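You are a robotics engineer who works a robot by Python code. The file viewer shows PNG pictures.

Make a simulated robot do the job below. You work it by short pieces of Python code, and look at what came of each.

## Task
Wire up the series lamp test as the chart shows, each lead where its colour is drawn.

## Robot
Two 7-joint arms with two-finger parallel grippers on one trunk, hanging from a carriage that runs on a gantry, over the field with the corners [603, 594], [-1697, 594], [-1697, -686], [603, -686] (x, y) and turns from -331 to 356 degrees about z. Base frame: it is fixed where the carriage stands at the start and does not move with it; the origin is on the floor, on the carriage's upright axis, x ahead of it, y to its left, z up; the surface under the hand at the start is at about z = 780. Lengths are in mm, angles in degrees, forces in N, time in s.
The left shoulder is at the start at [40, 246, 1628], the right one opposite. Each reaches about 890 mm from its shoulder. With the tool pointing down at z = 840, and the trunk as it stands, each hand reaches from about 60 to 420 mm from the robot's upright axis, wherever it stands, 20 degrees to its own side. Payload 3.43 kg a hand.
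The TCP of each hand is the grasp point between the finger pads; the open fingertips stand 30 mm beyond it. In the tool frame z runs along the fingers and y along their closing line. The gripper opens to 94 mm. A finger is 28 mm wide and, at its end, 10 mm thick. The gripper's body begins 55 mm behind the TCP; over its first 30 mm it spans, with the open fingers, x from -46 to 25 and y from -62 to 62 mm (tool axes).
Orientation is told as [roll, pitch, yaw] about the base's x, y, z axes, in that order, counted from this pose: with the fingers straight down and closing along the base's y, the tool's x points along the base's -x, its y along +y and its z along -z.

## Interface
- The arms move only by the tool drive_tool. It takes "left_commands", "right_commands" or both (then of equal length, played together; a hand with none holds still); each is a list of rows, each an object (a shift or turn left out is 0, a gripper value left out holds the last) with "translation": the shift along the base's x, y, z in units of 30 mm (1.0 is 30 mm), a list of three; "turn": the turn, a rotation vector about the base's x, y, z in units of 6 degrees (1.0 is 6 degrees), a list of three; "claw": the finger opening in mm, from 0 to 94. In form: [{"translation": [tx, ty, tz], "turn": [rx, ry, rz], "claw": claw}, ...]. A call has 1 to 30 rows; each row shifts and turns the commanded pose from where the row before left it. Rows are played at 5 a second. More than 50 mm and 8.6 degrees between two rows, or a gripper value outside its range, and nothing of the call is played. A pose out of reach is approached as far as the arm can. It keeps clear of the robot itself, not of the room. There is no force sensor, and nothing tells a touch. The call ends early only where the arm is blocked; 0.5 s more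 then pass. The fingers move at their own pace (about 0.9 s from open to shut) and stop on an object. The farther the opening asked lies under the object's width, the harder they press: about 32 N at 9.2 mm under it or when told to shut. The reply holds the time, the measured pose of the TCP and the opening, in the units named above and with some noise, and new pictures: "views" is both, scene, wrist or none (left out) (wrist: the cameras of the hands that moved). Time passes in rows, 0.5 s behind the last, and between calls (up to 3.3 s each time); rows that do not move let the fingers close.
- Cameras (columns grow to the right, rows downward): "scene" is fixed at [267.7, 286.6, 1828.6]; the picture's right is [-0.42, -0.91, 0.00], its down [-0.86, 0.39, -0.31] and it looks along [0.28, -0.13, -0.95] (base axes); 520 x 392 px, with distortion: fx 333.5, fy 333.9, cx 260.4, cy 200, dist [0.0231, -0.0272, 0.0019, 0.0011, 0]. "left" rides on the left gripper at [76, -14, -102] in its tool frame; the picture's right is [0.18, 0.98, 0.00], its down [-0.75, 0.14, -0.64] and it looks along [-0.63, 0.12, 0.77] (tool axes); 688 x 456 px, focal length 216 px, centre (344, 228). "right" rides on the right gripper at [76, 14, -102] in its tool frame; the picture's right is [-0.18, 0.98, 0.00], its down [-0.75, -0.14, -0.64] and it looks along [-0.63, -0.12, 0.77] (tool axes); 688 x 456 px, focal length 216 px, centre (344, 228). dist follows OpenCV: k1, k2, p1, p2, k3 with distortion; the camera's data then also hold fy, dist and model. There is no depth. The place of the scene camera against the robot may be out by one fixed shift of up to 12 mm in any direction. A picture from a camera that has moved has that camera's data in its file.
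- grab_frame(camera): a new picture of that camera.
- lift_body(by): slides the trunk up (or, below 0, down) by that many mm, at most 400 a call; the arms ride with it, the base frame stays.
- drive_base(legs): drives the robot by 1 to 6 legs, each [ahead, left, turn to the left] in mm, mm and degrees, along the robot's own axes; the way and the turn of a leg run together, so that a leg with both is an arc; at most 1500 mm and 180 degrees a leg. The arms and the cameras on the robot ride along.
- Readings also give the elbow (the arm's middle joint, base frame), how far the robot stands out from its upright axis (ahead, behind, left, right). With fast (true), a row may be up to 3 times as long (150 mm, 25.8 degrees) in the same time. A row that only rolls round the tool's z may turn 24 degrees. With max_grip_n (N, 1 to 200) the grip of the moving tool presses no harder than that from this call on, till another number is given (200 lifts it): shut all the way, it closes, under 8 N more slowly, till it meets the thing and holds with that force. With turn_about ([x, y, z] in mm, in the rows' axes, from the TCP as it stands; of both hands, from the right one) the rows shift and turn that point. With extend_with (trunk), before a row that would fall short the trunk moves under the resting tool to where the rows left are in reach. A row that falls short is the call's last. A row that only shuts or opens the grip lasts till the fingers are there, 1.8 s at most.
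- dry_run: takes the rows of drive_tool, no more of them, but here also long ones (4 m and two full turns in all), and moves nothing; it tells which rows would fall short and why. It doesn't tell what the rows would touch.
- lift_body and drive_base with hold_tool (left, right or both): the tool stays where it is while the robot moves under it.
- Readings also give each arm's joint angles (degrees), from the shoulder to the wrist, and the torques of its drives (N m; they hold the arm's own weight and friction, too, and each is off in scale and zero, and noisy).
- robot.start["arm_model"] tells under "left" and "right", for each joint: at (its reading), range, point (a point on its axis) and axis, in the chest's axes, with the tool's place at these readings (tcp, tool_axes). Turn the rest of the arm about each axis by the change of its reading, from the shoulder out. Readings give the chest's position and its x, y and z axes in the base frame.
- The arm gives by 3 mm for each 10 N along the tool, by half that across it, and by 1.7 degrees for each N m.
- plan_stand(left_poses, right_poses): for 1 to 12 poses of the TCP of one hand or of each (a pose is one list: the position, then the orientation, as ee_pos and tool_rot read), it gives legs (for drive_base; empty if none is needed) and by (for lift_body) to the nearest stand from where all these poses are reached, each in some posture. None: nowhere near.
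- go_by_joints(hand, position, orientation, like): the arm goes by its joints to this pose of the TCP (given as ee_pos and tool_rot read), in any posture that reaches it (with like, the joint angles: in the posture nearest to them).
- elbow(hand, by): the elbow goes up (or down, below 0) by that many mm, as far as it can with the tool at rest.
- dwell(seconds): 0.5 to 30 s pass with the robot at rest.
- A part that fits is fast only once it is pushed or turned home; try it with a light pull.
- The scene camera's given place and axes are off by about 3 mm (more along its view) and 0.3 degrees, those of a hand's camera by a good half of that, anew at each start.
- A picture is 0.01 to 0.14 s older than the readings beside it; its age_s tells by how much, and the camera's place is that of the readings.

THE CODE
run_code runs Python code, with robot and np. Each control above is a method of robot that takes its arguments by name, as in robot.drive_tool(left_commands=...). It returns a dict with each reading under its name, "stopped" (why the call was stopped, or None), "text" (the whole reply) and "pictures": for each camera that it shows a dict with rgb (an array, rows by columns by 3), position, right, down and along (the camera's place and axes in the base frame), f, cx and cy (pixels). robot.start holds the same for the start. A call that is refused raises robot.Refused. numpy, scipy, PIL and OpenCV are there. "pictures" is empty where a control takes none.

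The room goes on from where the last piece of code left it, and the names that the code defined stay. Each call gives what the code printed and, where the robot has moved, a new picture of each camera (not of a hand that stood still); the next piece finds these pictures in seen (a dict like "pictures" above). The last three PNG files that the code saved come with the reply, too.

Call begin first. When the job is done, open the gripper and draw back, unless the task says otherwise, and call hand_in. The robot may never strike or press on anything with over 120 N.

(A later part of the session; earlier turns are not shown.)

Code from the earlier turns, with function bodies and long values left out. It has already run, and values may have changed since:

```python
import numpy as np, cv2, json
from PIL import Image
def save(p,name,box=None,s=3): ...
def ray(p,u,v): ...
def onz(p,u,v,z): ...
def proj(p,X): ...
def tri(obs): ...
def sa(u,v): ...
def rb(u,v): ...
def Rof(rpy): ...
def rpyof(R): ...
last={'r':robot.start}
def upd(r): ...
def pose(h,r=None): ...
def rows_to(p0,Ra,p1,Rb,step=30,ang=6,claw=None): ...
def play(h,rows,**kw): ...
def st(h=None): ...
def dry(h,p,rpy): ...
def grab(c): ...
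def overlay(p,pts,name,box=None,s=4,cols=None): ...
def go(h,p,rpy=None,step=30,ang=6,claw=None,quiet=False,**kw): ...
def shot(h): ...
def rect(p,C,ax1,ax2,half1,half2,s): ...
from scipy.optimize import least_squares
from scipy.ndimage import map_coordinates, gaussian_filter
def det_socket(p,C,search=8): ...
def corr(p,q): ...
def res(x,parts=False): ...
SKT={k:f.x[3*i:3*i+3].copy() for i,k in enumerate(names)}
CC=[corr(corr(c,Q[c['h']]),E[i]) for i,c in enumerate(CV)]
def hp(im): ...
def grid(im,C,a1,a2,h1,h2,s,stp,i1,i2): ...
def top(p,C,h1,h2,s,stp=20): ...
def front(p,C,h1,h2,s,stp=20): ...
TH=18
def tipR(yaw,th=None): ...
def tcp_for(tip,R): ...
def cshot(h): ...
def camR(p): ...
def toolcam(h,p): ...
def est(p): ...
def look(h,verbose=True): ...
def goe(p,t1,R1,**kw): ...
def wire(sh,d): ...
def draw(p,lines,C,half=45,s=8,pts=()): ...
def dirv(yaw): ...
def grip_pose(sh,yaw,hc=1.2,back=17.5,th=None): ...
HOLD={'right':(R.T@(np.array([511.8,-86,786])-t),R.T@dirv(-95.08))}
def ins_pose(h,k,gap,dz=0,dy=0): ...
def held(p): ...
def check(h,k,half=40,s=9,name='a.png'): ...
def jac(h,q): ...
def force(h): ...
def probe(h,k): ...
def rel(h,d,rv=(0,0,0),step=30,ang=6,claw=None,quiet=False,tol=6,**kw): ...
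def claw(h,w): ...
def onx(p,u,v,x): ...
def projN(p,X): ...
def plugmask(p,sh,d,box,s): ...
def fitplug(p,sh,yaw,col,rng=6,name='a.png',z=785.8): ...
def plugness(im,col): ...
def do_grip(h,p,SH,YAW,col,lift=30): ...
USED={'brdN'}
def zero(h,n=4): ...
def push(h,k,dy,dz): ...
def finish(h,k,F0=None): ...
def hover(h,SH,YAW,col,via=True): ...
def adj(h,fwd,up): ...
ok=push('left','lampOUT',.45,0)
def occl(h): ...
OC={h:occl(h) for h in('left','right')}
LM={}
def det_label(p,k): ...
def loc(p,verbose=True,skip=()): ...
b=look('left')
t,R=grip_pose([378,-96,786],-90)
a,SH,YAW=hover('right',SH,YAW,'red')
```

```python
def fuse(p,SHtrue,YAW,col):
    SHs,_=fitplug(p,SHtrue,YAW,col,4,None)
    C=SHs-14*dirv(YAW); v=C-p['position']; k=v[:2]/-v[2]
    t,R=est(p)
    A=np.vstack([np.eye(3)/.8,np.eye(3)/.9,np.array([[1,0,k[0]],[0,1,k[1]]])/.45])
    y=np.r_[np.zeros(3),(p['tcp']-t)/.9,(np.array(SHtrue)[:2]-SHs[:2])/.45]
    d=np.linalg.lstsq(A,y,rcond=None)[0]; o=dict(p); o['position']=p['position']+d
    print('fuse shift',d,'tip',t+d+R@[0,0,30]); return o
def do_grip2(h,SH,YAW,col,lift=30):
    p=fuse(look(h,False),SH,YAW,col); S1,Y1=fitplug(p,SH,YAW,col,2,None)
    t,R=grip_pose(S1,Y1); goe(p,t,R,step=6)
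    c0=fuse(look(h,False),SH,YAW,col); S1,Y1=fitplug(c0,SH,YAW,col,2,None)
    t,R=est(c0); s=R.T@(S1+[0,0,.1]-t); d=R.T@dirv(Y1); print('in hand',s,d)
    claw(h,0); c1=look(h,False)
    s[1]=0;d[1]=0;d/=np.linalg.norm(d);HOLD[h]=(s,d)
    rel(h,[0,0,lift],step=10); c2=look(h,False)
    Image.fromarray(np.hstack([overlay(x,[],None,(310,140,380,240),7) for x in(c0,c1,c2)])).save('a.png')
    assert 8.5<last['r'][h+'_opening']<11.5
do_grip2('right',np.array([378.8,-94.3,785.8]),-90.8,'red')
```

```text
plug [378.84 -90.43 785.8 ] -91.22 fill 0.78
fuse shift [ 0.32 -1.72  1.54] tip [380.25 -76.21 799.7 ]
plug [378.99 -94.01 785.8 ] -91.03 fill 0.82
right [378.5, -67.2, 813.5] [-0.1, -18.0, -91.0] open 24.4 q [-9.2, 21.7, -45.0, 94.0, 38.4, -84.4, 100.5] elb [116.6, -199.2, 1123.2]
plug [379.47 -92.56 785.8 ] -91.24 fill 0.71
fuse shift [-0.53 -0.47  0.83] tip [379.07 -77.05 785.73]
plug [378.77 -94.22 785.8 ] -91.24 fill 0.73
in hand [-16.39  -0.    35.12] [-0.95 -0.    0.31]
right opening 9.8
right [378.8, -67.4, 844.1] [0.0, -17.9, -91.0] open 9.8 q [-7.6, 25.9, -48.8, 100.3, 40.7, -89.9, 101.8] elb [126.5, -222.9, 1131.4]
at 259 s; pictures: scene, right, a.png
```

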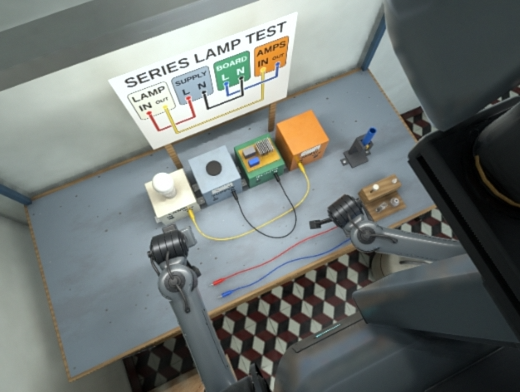

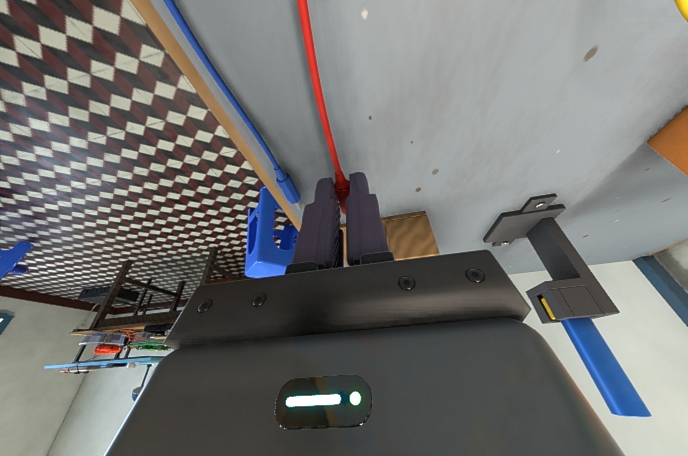

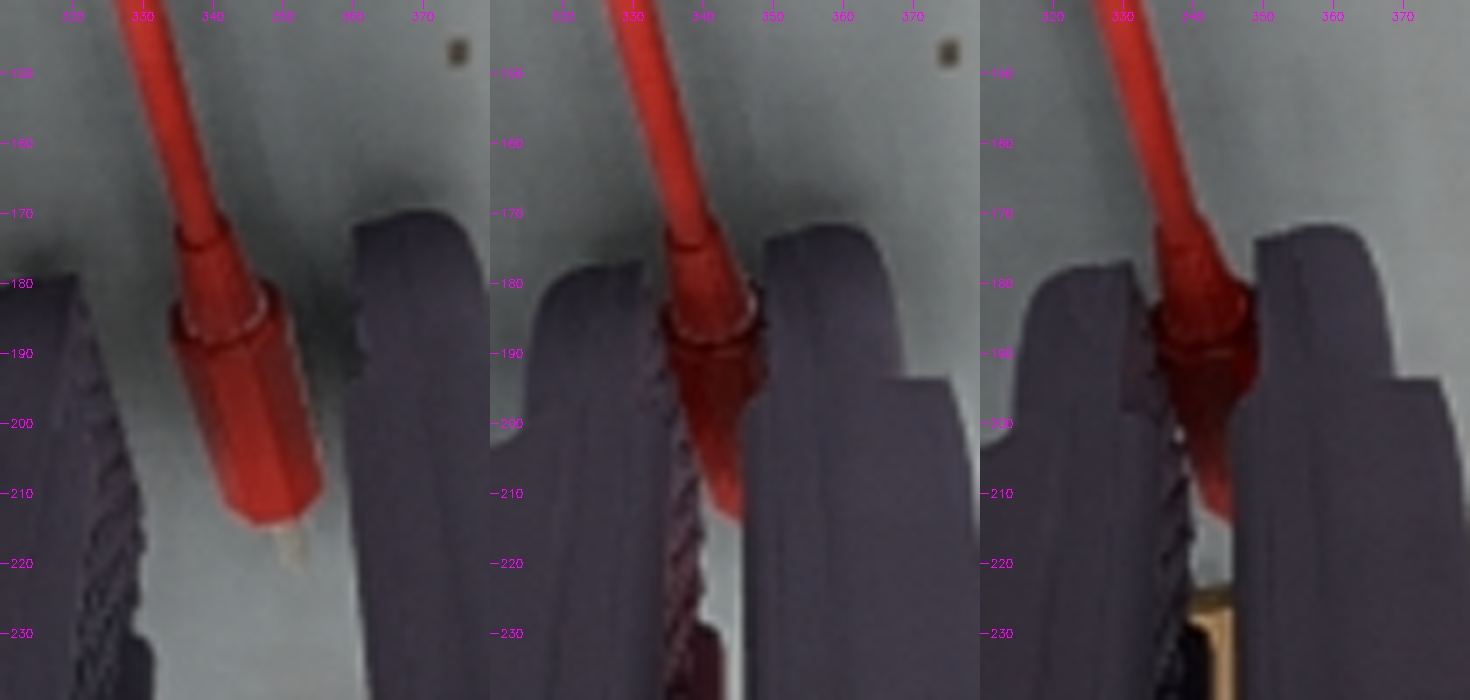

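```python
go('right',[440,-40,885],[0,-TH,-65],step=15)
go('right',[505,60,895],[0,-TH,-25],step=15)
s=grab('scene'); save(s,'a.png',(140,140,420,330),5)
```

```text
right [441.3, -39.4, 884.5] [0.3, -17.7, -65.4] open 9.8 q [-1.0, 26.8, -50.1, 103.9, 29.7, -90.4, 87.7] elb [162.0, -226.8, 1129.9]
right [504.0, 60.6, 894.8] [0.2, -18.5, -24.7] open 9.8 q [6.6, 18.1, -51.4, 97.1, 11.0, -82.3, 66.1] elb [206.4, -178.4, 1120.2]
at 262 s; pictures: scene, right, a.png
```

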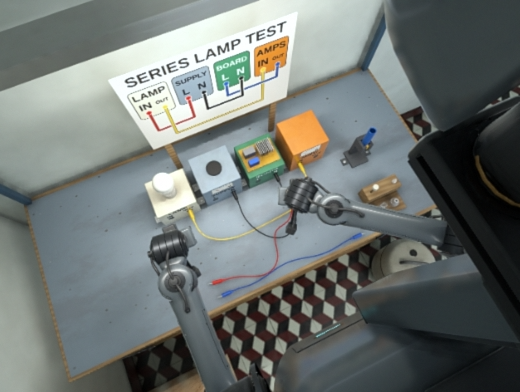

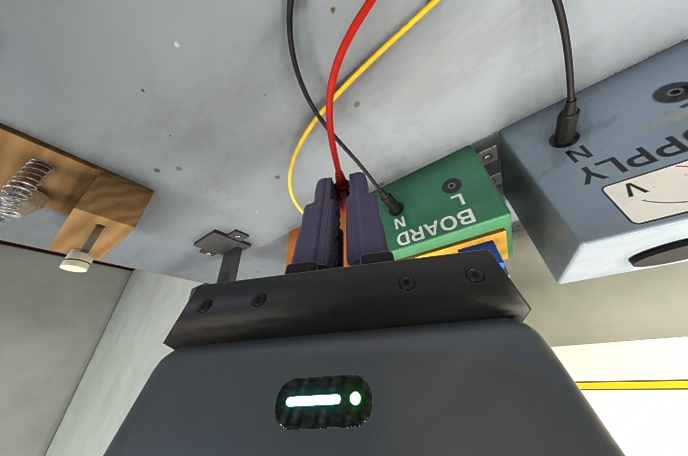

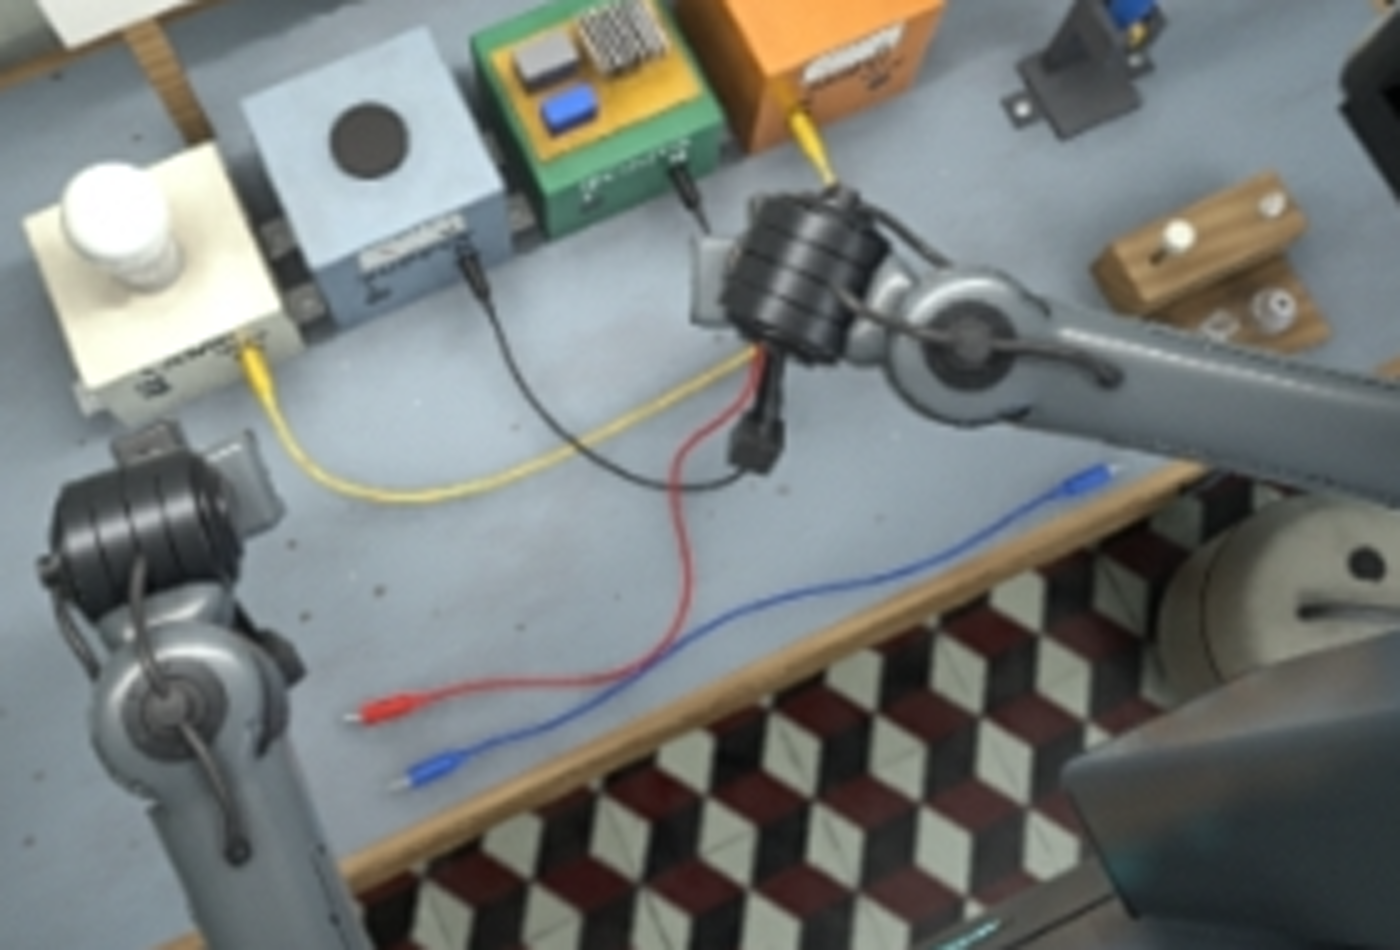

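```python
go('left',[500,450,920],[0,-25,-30],claw=94)
go('right',[545,90,925],[0,-TH,5],step=15)
go('right',[548,180,935],[0,-TH,25],step=15)
s1=grab('scene')
go('right',[545,267,920],[0,-TH,25],step=15)
s=grab('scene'); save(np.hstack([s1['rgb'][170:330,160:380],s['rgb'][170:330,160:380]]),'a.png',None,3.5)
```

```text
left [500.0, 452.1, 919.7] [0.0, -25.1, -30.1] open 93.9 q [-4.9, -11.9, 39.4, 102.9, -68.5, -71.1, -2.1] elb [141.1, 348.3, 1107.6]
right [544.8, 88.2, 925.1] [0.1, -18.0, 4.8] open 9.8 q [5.8, 11.2, -36.7, 96.6, -14.2, -78.9, 47.5] elb [207.1, -144.5, 1113.2]
right [547.9, 181.5, 935.4] [0.1, -18.2, 25.3] open 9.8 q [11.3, 3.1, -40.6, 89.0, -21.9, -77.1, 38.1] elb [236.0, -95.9, 1115.2]
right [544.5, 266.2, 920.3] [0.2, -17.8, 24.7] open 9.8 q [18.8, -4.6, -51.7, 74.9, -13.7, -73.6, 41.4] elb [275.0, -44.8, 1133.9]
at 269 s; pictures: scene, right, left, a.png
```

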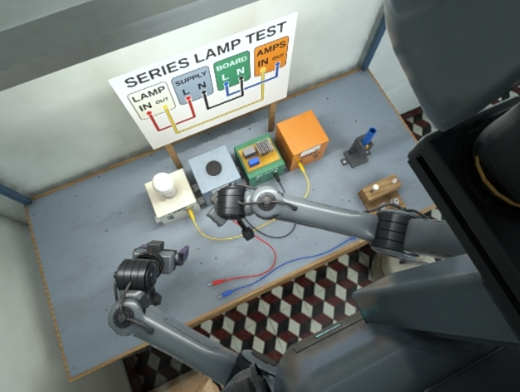

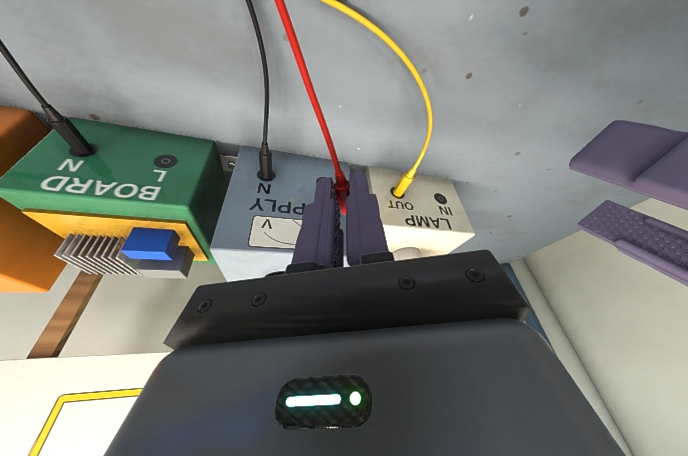

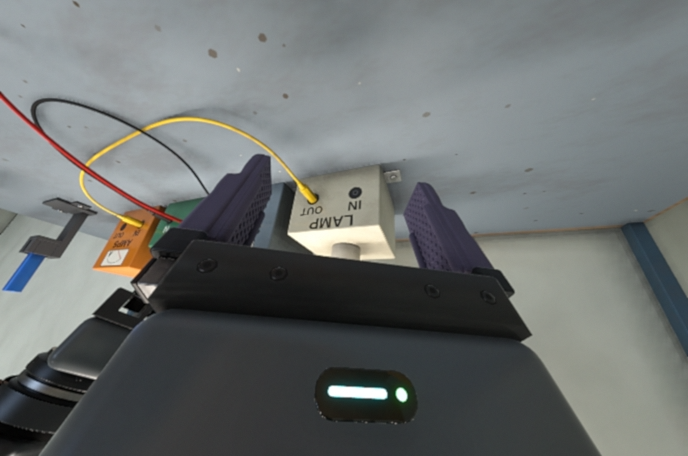

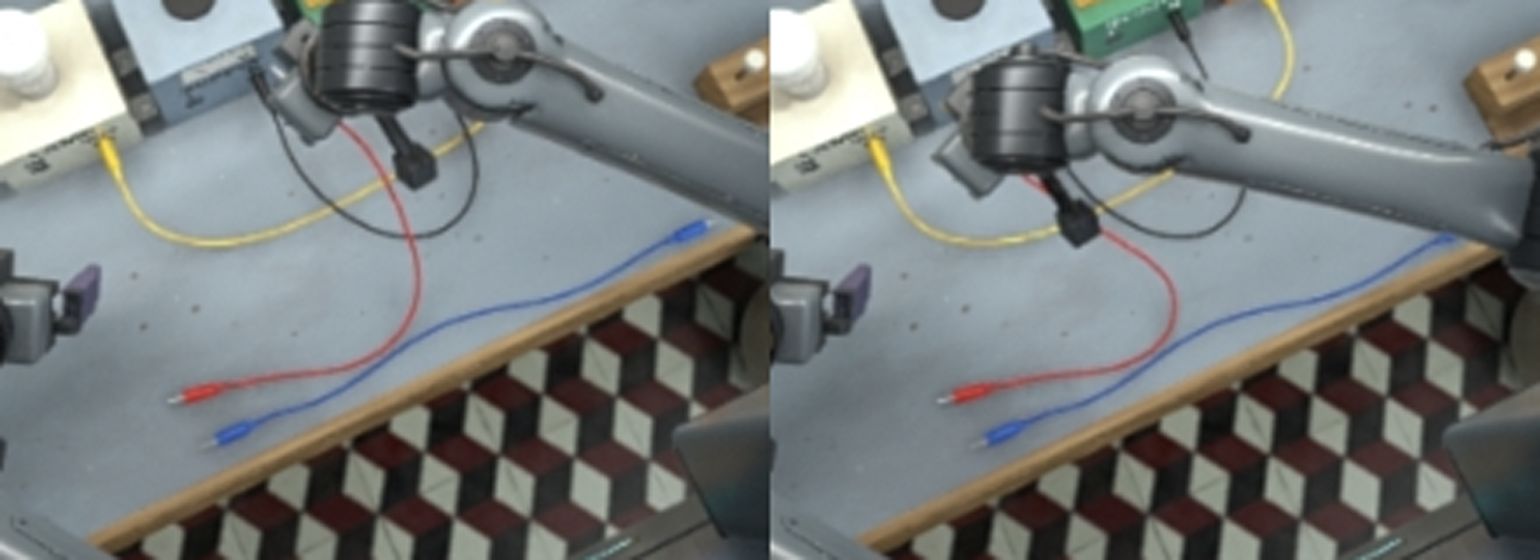

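```python
t,R=ins_pose('right','supL',38)
go('right',t,rpyof(R),step=15)
dry('left',[520,412,878],[0,-35,-70])
r=go('left',[520,412,878],[0,-35,-70])
a,b=check('right','supL',name='b.png')
```

```text
right [550.6, 266.9, 850.3] [-0.3, -18.1, 0.1] open 9.8 q [23.8, -9.7, -61.4, 55.0, -0.7, -66.3, 62.3] elb [296.1, -11.2, 1149.6]
every row is in reach
left [520.7, 412.5, 879.0] [0.0, -34.7, -70.0] open 93.9 q [2.0, 13.6, 16.9, 76.7, -81.5, -42.2, -9.3] elb [189.4, 481.4, 1120.5]
loc ['lampIN', 'L_lampIN', 'L_lampOUT', 'brdL', 'L_brdL', 'L_brdN', 'L_ampIN'] shift [-0.08 -0.97 -0.23] res(sig) 0.8
right est [551.22 267.   849.5 ] [ -0.22 -18.04   0.01] tip [560.51 266.88 820.98] read [550.5 266.9 850.1] [ -0.3 -18.1   0.1]
loc ['lampIN', 'supL'] shift [ 0.34 -1.23  0.35] res(sig) 0.8
left est [520.2  410.8  878.92] [ -0.05 -34.71 -69.88] tip [526.06 394.75 854.26] read [520.5 412.8 879. ] [ -0.1 -34.7 -69.9]
shoulder-socket [-36.71  -0.67  -0.77] dir -0.06 0.13 tip-socket [-20.71  -0.69  -0.73]
at 274 s; pictures: scene, right, left, b.png
```

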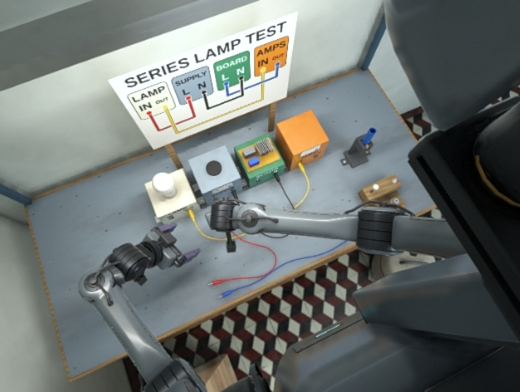

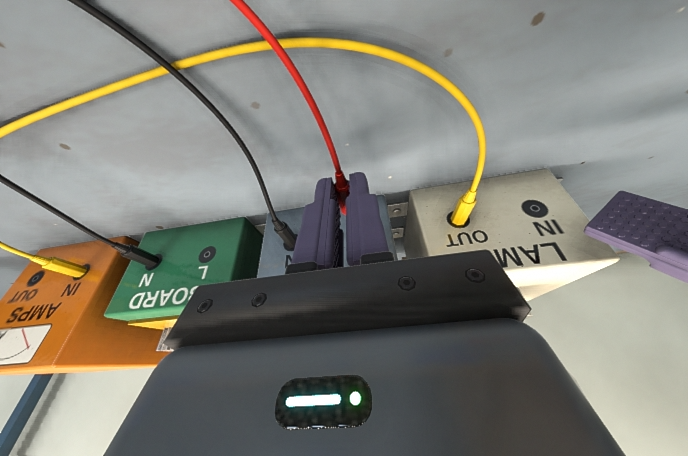

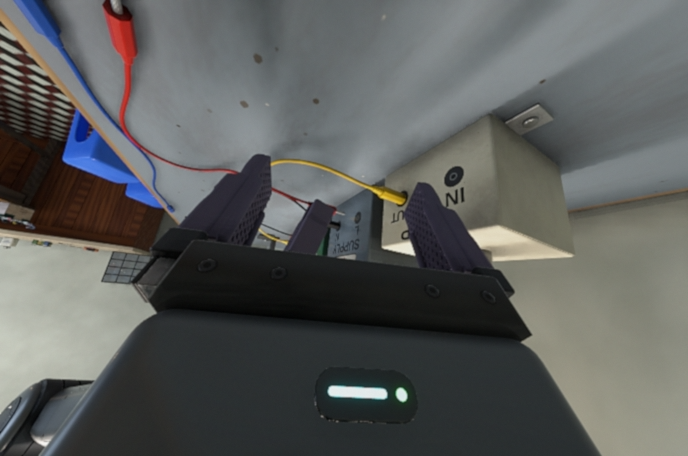

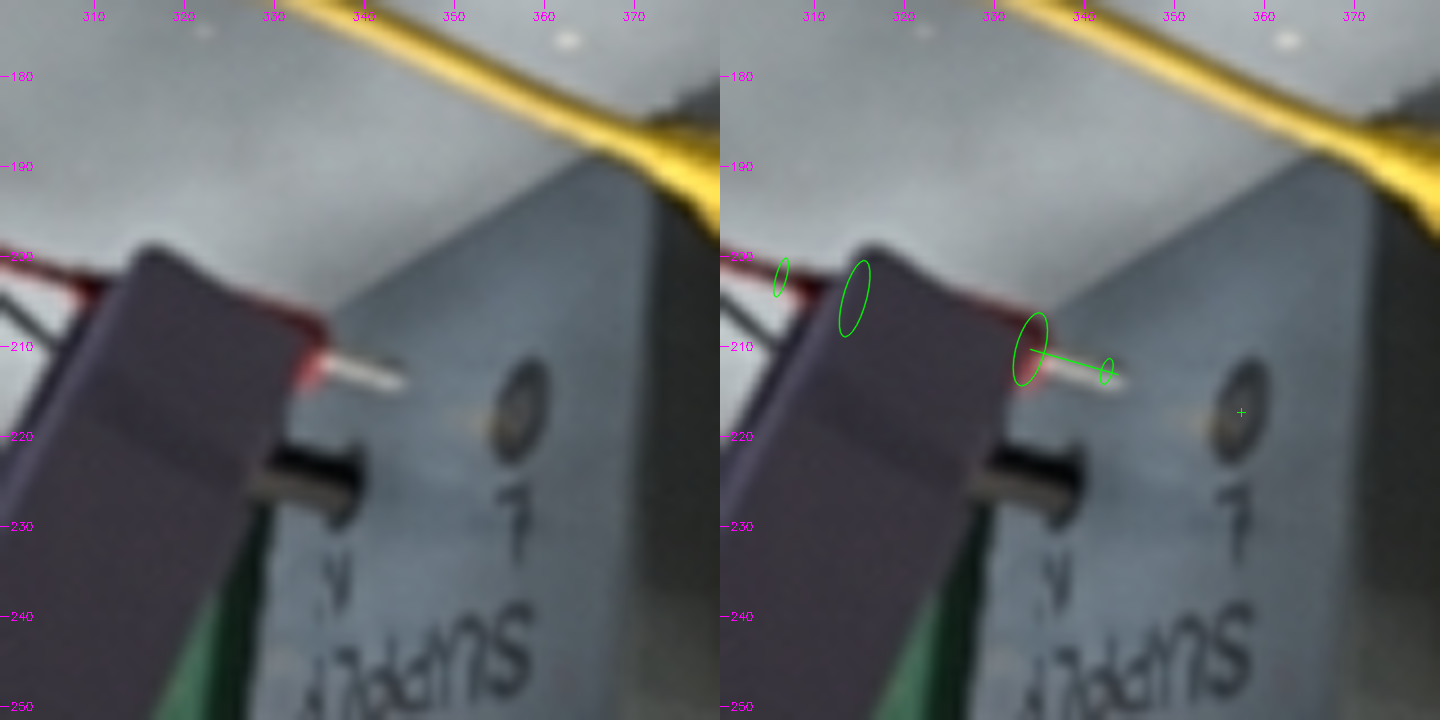

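```python
adj('right',.4,.2)
dry('right',pose('right')[0]+[55,0,0],rpyof(pose('right')[1]))
t,R=ins_pose('right','supL',20)
goe(a,t,R,step=8)
a,b=check('right','supL',half=24,s=15)
```

```text
every row is in reach
right [568.1, 266.5, 848.3] [0.0, -17.6, 0.0] open 9.8 q [26.4, -11.1, -60.0, 50.7, -4.9, -64.6, 64.9] elb [308.4, -2.1, 1159.5]
loc ['lampIN', 'L_lampIN', 'L_lampOUT', 'brdL', 'L_brdL', 'L_brdN', 'L_ampIN', 'ampOUT'] shift [ 0.54 -0.39 -0.94] res(sig) 0.8
right est [567.43 267.52 849.52] [ -0.03 -17.57  -0.05] tip [576.49 267.5  820.92] read [568.2 266.8 848.5] [  0.  -17.6   0. ]
loc ['lampIN'] shift [-0.12 -0.82  0.7 ] res(sig) 0.2
left est [519.66 411.2  879.22] [ -0.05 -34.69 -69.93] tip [525.49 395.15 854.55] read [520.5 412.8 879. ] [ -0.1 -34.7 -69.9]
shoulder-socket [-20.34  -0.06  -0.77] dir -0.06 -0.33 tip-socket [-4.34 -0.07 -0.86]
at 275 s; pictures: scene, right, a.png
```

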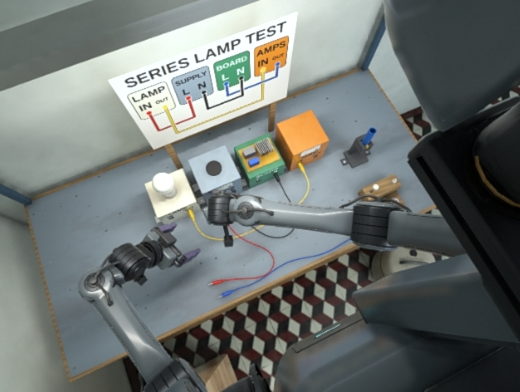

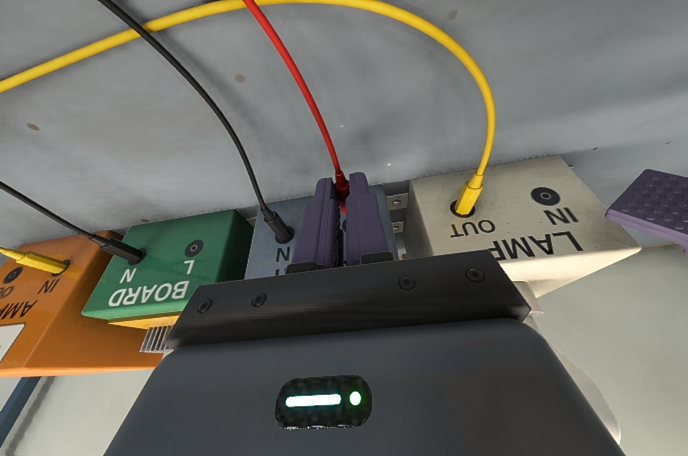

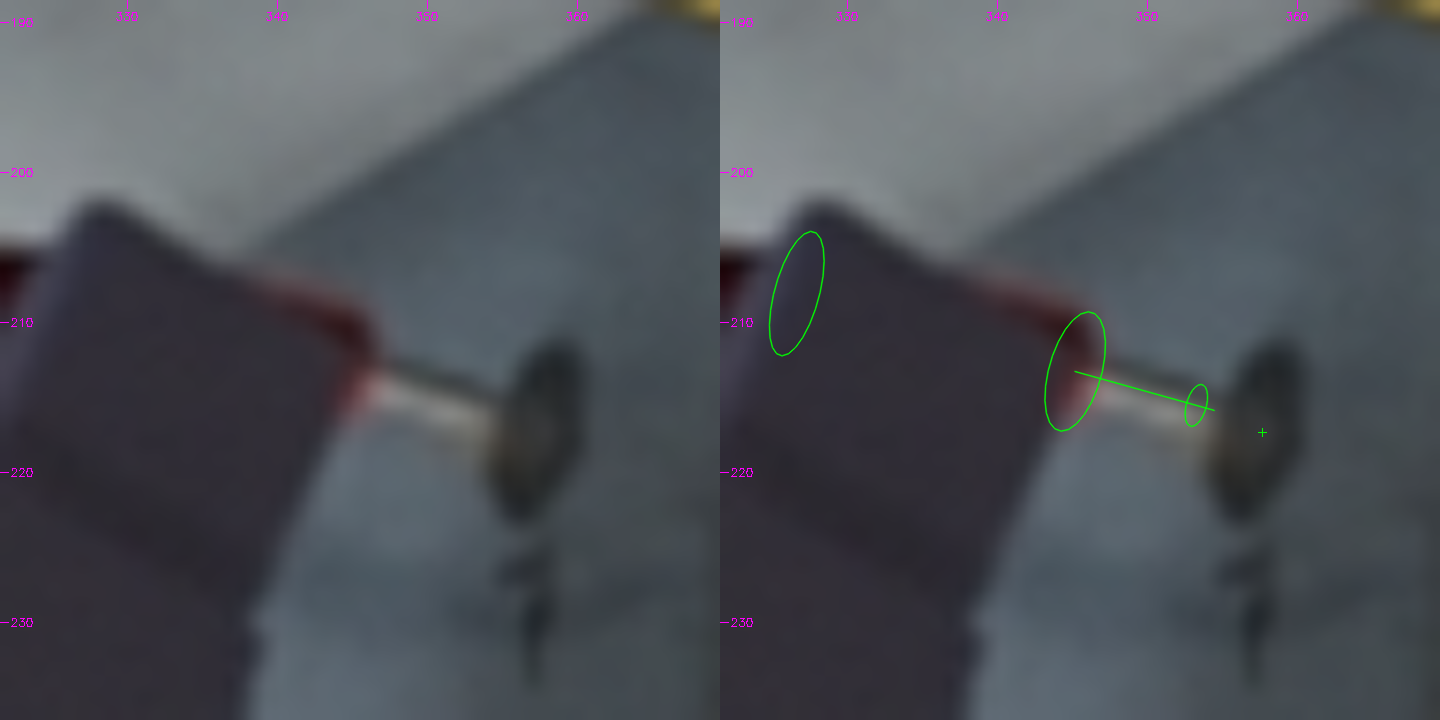

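```python
ok=push('right','supL',.1,.9); print(ok)
if ok: a,b=finish('right','supL')
else: a,b=check('right','supL',half=24,s=15)
```

```text
sh-sock [-19.16   0.44   0.18] dir -0.05 -0.3 F [-0.1 -0.   0.1] open 9.8
  sh-sock [-15.32   0.04   0.19] dir -0.03 -0.35 F [-0.1  0.   0.3] open 9.8
  sh-sock [-13.1    0.26   0.45] dir -0.09 -0.22 F [-0.5 -0.3  0.8] open 9.8
  sh-sock [-11.68   0.15   0.47] dir -0.03 -0.35 F [ 1.6  0.1 -0.4] open 9.8
  sh-sock [-8.29  0.12  0.48] dir -0.03 -0.43 F [ 2.1 -0.2 -0.7] open 9.8
  sh-sock [-6.25  0.2   0.46] dir -0.07 -0.57 F [ 3.6 -0.1 -0.9] open 9.8
  sh-sock [-5.45  0.24  0.34] dir -0.09 -0.67 F [ 5.3  0.2 -1.5] open 9.8
  sh-sock [-4.21  0.19 -0.25] dir -0.02 -1.03 F [ 7.8  0.2 -1.3] open 9.8
  sh-sock [-0.11  0.22 -0.34] dir -0.05 -0.94 F [ 6.5  0.1 -0.2] open 9.8
  sh-sock [-0.11  0.19 -0.39] dir -0.04 -1.16 F [ 9.9  0.4 -1.6] open 9.8
  sh-sock [-0.01  0.25 -0.93] dir -0.05 -1.68 F [15.   1.2 -3.3] open 9.8
True
  sh-sock [-0.    0.24 -0.95] dir -0.05 -1.68 F [15.   1.2 -3.2] open 9.8
  sh-sock [-0.07  0.1  -0.25] dir 0.02 -0.65 F [ 1.  -1.3  3.5] open 9.8
  sh-sock [-0.12 -0.02  0.36] dir 0.03 -0.3 F [-1.1 -1.3  3.1] open 9.8
  sh-sock [-0.19  0.08  1.22] dir -0.13 -0.18 F [-2.9 -0.6  3.4] open 9.8
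pull test: moved -0.19 at -2.9
  sh-sock [-0.1   0.16  0.66] dir -0.02 -0.87 F [ 6.7  0.6 -0.7] open 9.8
  sh-sock [ 0.05  0.31 -0.21] dir -0.08 -1.18 F [10.3  1.5 -1.2] open 9.8
  sh-sock [ 0.01  0.15 -0.15] dir -0.06 -0.73 F [1.7 0.5 2.5] open 9.8
right opening 25.6
right [575.6, 266.8, 887.6] [0.3, -17.9, -0.2] open 25.6 q [26.8, -8.8, -58.2, 59.1, -9.3, -70.8, 67.4] elb [311.6, -21.3, 1155.6]
loc ['lampIN', 'L_lampIN', 'L_lampOUT', 'L_brdL', 'L_brdN', 'ampOUT'] shift [-0.93  0.03 -0.13] res(sig) 0.6
right est [575.88 267.03 887.13] [  0.16 -17.82  -0.13] tip [585.06 267.1  858.57] read [575.7 267.1 887.5] [  0.3 -17.9  -0.2]
loc ['lampIN'] shift [-0.15 -0.77  0.6 ] res(sig) 0.2
left est [519.43 410.94 879.31] [ -0.05 -34.68 -69.93] tip [525.26 394.9  854.64] read [519.8 411.5 879.6] [ -0.  -34.7 -70. ]
at 296 s; pictures: scene, right, a.png
```

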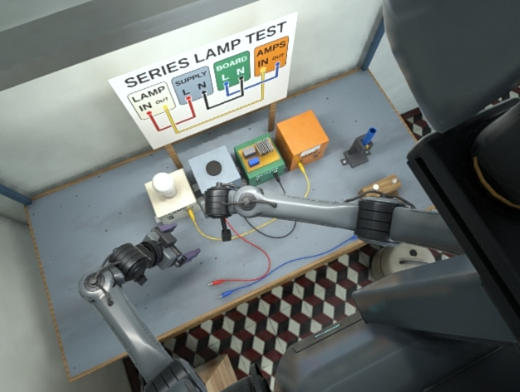

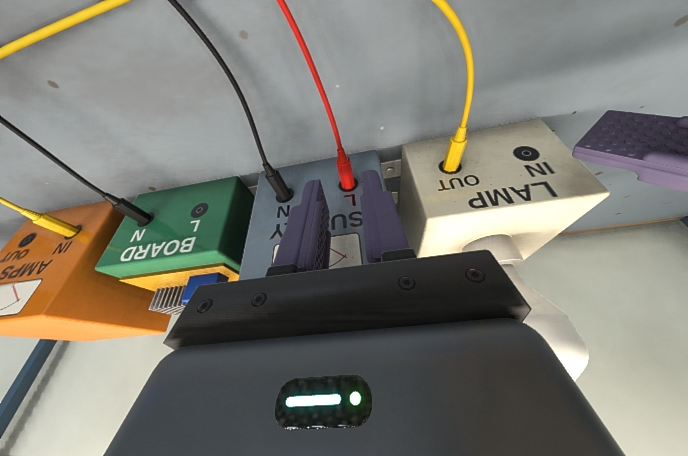

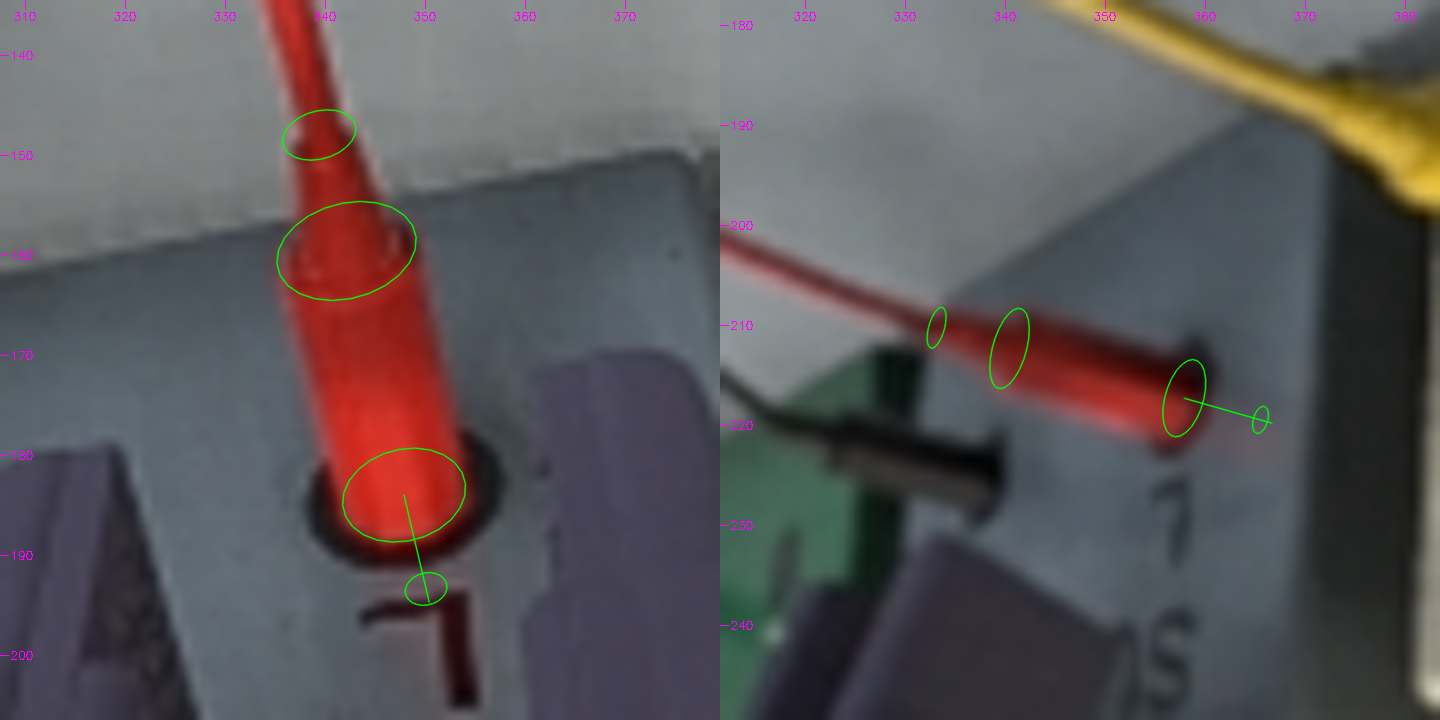

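```python
go('right',[520,200,915],[0,-22,0]); go('right',[500,90,915],[0,-25,20],claw=94)
go('left',[480,420,910],[0,-22,-15],claw=24)
go('left',[425,395,895],[0,-15,25])
b=look('left'); Image.fromarray(top(b,[385,340,786],110,80,4,10)).save('a.png')
```

```text
right [518.8, 201.9, 913.9] [-0.1, -22.0, 0.2] open 25.6 q [20.1, 7.8, -63.9, 86.5, -8.8, -78.4, 72.7] elb [277.2, -113.4, 1130.8]
right [501.7, 88.9, 915.4] [-0.2, -25.1, 19.9] open 93.8 q [11.7, 27.7, -54.1, 103.7, -23.8, -65.1, 63.0] elb [228.8, -231.9, 1143.2]
left [478.6, 418.5, 910.4] [-0.1, -22.3, -14.7] open 24.0 q [-19.8, 6.1, 10.4, 109.7, -41.4, -63.6, 20.9] elb [64.2, 438.6, 1117.3]
left [425.1, 394.3, 893.9] [-0.1, -15.0, 24.9] open 24.0 q [-24.2, 17.7, -16.5, 113.7, 9.5, -74.9, 38.9] elb [43.1, 492.5, 1134.5]
loc ['L_supL', 'L_supN'] shift [0.53 0.42 0.03] res(sig) 0.6
left est [424.78 394.65 894.12] [ -0.05 -14.98  24.98] tip [431.82 397.91 865.14] read [425.3 394.3 893.9] [ -0.1 -15.   24.9]
at 303 s; pictures: scene, right, left, a.png
```

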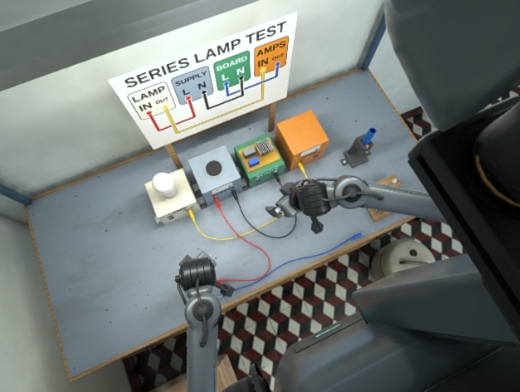

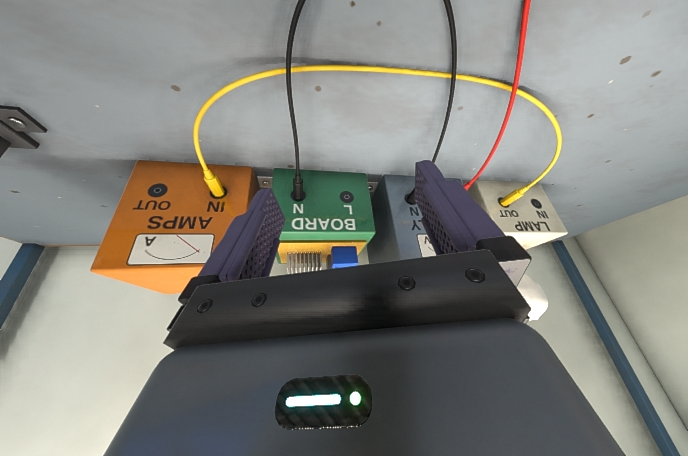

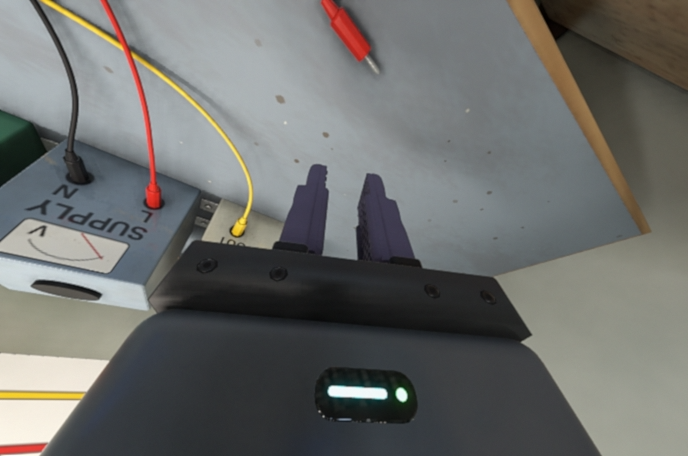

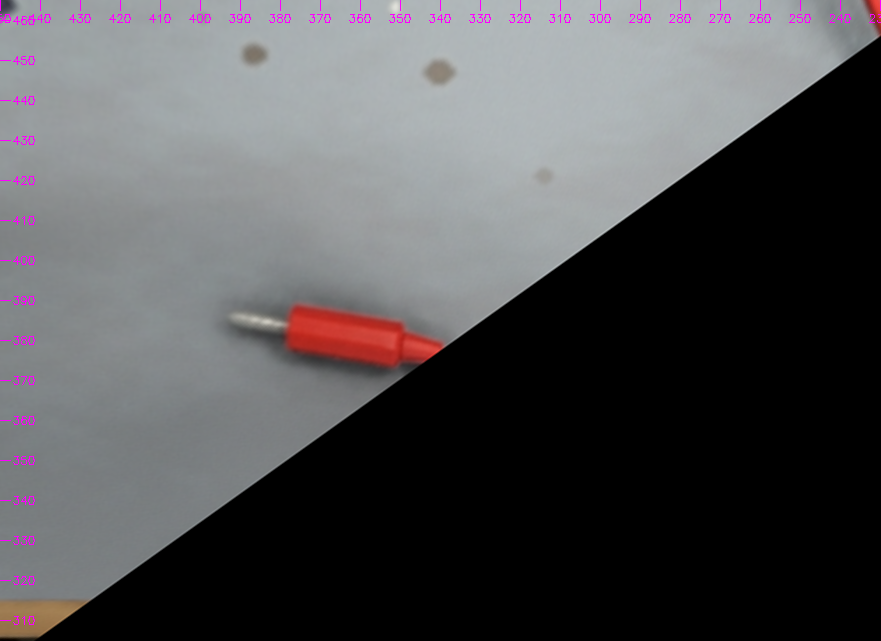

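```python
SH0,Y0=fitplug(b,[383,377,786],81,'red',4,None)
b,SH,YAW=hover('left',SH0,Y0,'red')
```

```text
plug [383.37 377.32 785.8 ] 79.94 fill 0.93
left [378.9, 353.0, 847.9] [-0.2, -17.9, 80.0] open 24.0 q [-4.1, 26.0, -57.1, 99.8, 56.3, -88.2, 83.0] elb [141.3, 519.4, 1129.0]
loc ['lampIN', 'L_lampIN'] shift [ 0.56 -0.56  0.78] res(sig) 0.4
left est [378.5  352.97 848.16] [ -0.05 -17.94  79.89] tip [380.14 362.06 819.62] read [379.2 352.8 847.9] [ -0.2 -17.9  80. ]
plug [383.89 376.71 785.8 ] 80.08 fill 0.85
left [379.8, 349.8, 827.7] [0.0, -18.0, 80.5] open 24.0 q [-6.6, 21.9, -52.6, 95.3, 54.1, -84.0, 81.6] elb [132.1, 499.7, 1120.3]
loc ['lampIN', 'L_lampIN'] shift [-0.12  0.14  0.17] res(sig) 0.4
left est [379.59 349.28 827.59] [ -0.03 -17.84  80.48] tip [381.13 358.34 799.03] read [379.5 349.6 827.7] [  0.  -18.   80.5]
plug [384.59 376.17 785.8 ] 79.67 fill 0.82
at 307 s; pictures: scene, left, a.png, b.png
```

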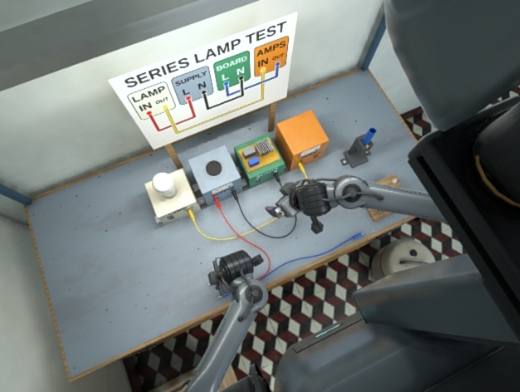

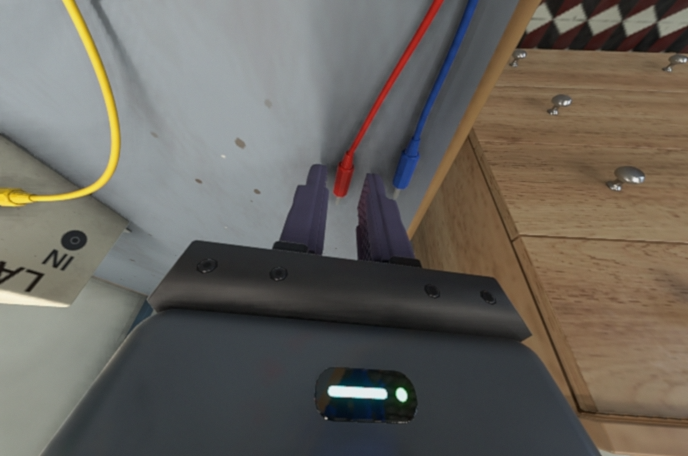

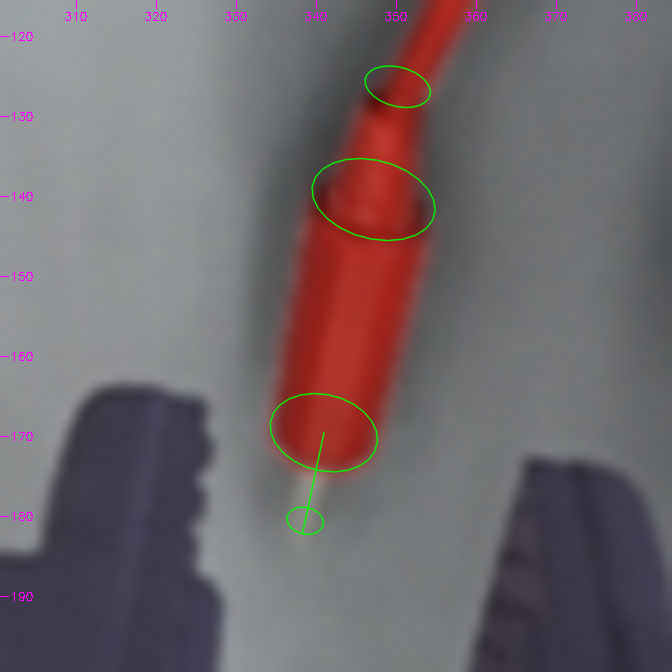

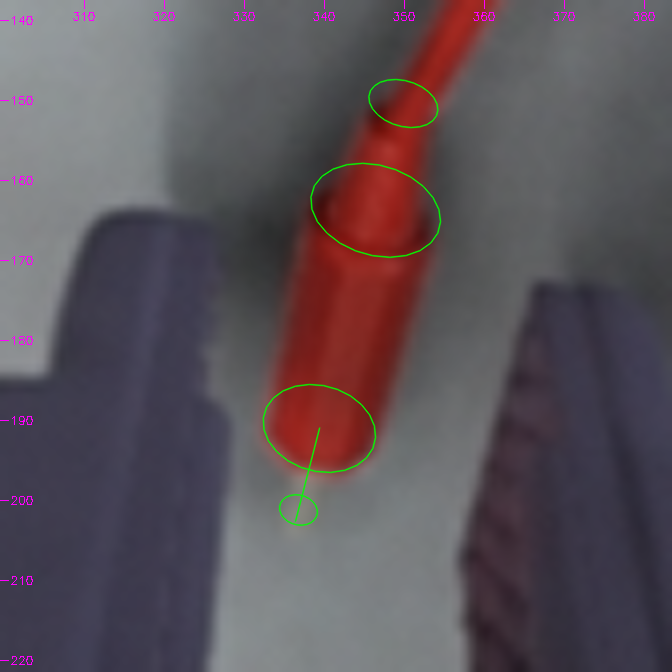

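```python
do_grip2('left',np.array([383.9,376.9,785.8]),79.9,'red')
go('left',[440,405,870],[0,-TH,45],step=15)
go('left',[510,420,865],[0,-TH,10],step=15)
t,R=ins_pose('left','lampIN',38)
go('left',t,rpyof(R),step=15)
go('right',[510,170,895],[0,-30,50]); go('right',[520,260,882],[0,-35,70])
a,b=check('left','lampIN',name='b.png')
```

```text
plug [384.47 376.25 785.8 ] 79.87 fill 0.81
fuse shift [-0.38  0.32  0.22] tip [380.61 358.71 799.27]
plug [384.1  376.83 785.8 ] 79.9 fill 0.82
left [379.0, 351.1, 813.5] [0.0, -17.9, 79.9] open 24.0 q [-8.5, 19.5, -49.0, 92.6, 51.4, -80.6, 80.5] elb [117.7, 488.0, 1117.3]
plug [384.98 377.41 785.8 ] 79.61 fill 0.76
fuse shift [-0.91 -0.34 -0.09] tip [381.02 360.37 784.79]
plug [384.   376.87 785.8 ] 79.61 fill 0.76
in hand [-16.31  -0.02  34.06] [-0.95 -0.    0.31]
left opening 9.9
left [380.2, 350.2, 843.6] [0.0, -17.8, 79.9] open 9.9 q [-4.4, 24.9, -56.3, 98.6, 56.5, -87.5, 81.9] elb [141.5, 513.3, 1124.9]
left [439.5, 405.1, 871.2] [0.3, -18.2, 44.6] open 9.9 q [-16.2, 23.2, -28.9, 106.2, 27.4, -75.8, 52.9] elb [88.1, 517.2, 1133.4]
left [510.7, 419.9, 863.8] [-0.2, -17.9, 10.1] open 9.9 q [-13.3, 12.8, -6.0, 98.9, -12.2, -66.6, 32.6] elb [104.1, 467.6, 1113.8]
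left [550.8, 415.7, 850.3] [0.0, -17.8, -0.3] open 9.9 q [-6.1, 11.9, -4.5, 89.8, -20.2, -63.2, 27.1] elb [142.7, 461.9, 1114.5]
right [510.1, 171.6, 895.7] [-0.2, -29.8, 50.0] open 93.8 q [20.6, 22.0, -61.7, 91.9, -29.7, -47.4, 45.6] elb [277.1, -195.3, 1146.7]
right [521.1, 258.9, 881.9] [0.2, -35.1, 70.2] open 93.8 q [28.5, 10.9, -66.9, 74.6, -33.9, -31.5, 32.9] elb [318.4, -133.1, 1153.9]
loc ['L_lampOUT', 'L_supL'] shift [ 0.48 -1.25  0.98] res(sig) 0.7
left est [549.91 414.92 850.41] [  0.12 -17.95  -0.18] tip [559.15 414.96 821.87] read [550.2 414.  849.1] [  0.1 -18.1  -0.1]
loc ['L_lampOUT', 'L_supN'] shift [-0.75  0.82 -0.27] res(sig) 0.4
right est [519.83 259.63 882.59] [  0.35 -35.09  70.13] tip [525.52 275.91 858.04] read [521.1 258.8 882. ] [  0.4 -35.   70. ]
shoulder-socket [-38.37  -0.25   0.91] dir -0.15 0.15 tip-socket [-22.37  -0.29   0.95]
at 320 s; pictures: scene, right, left, a.png, b.png
```

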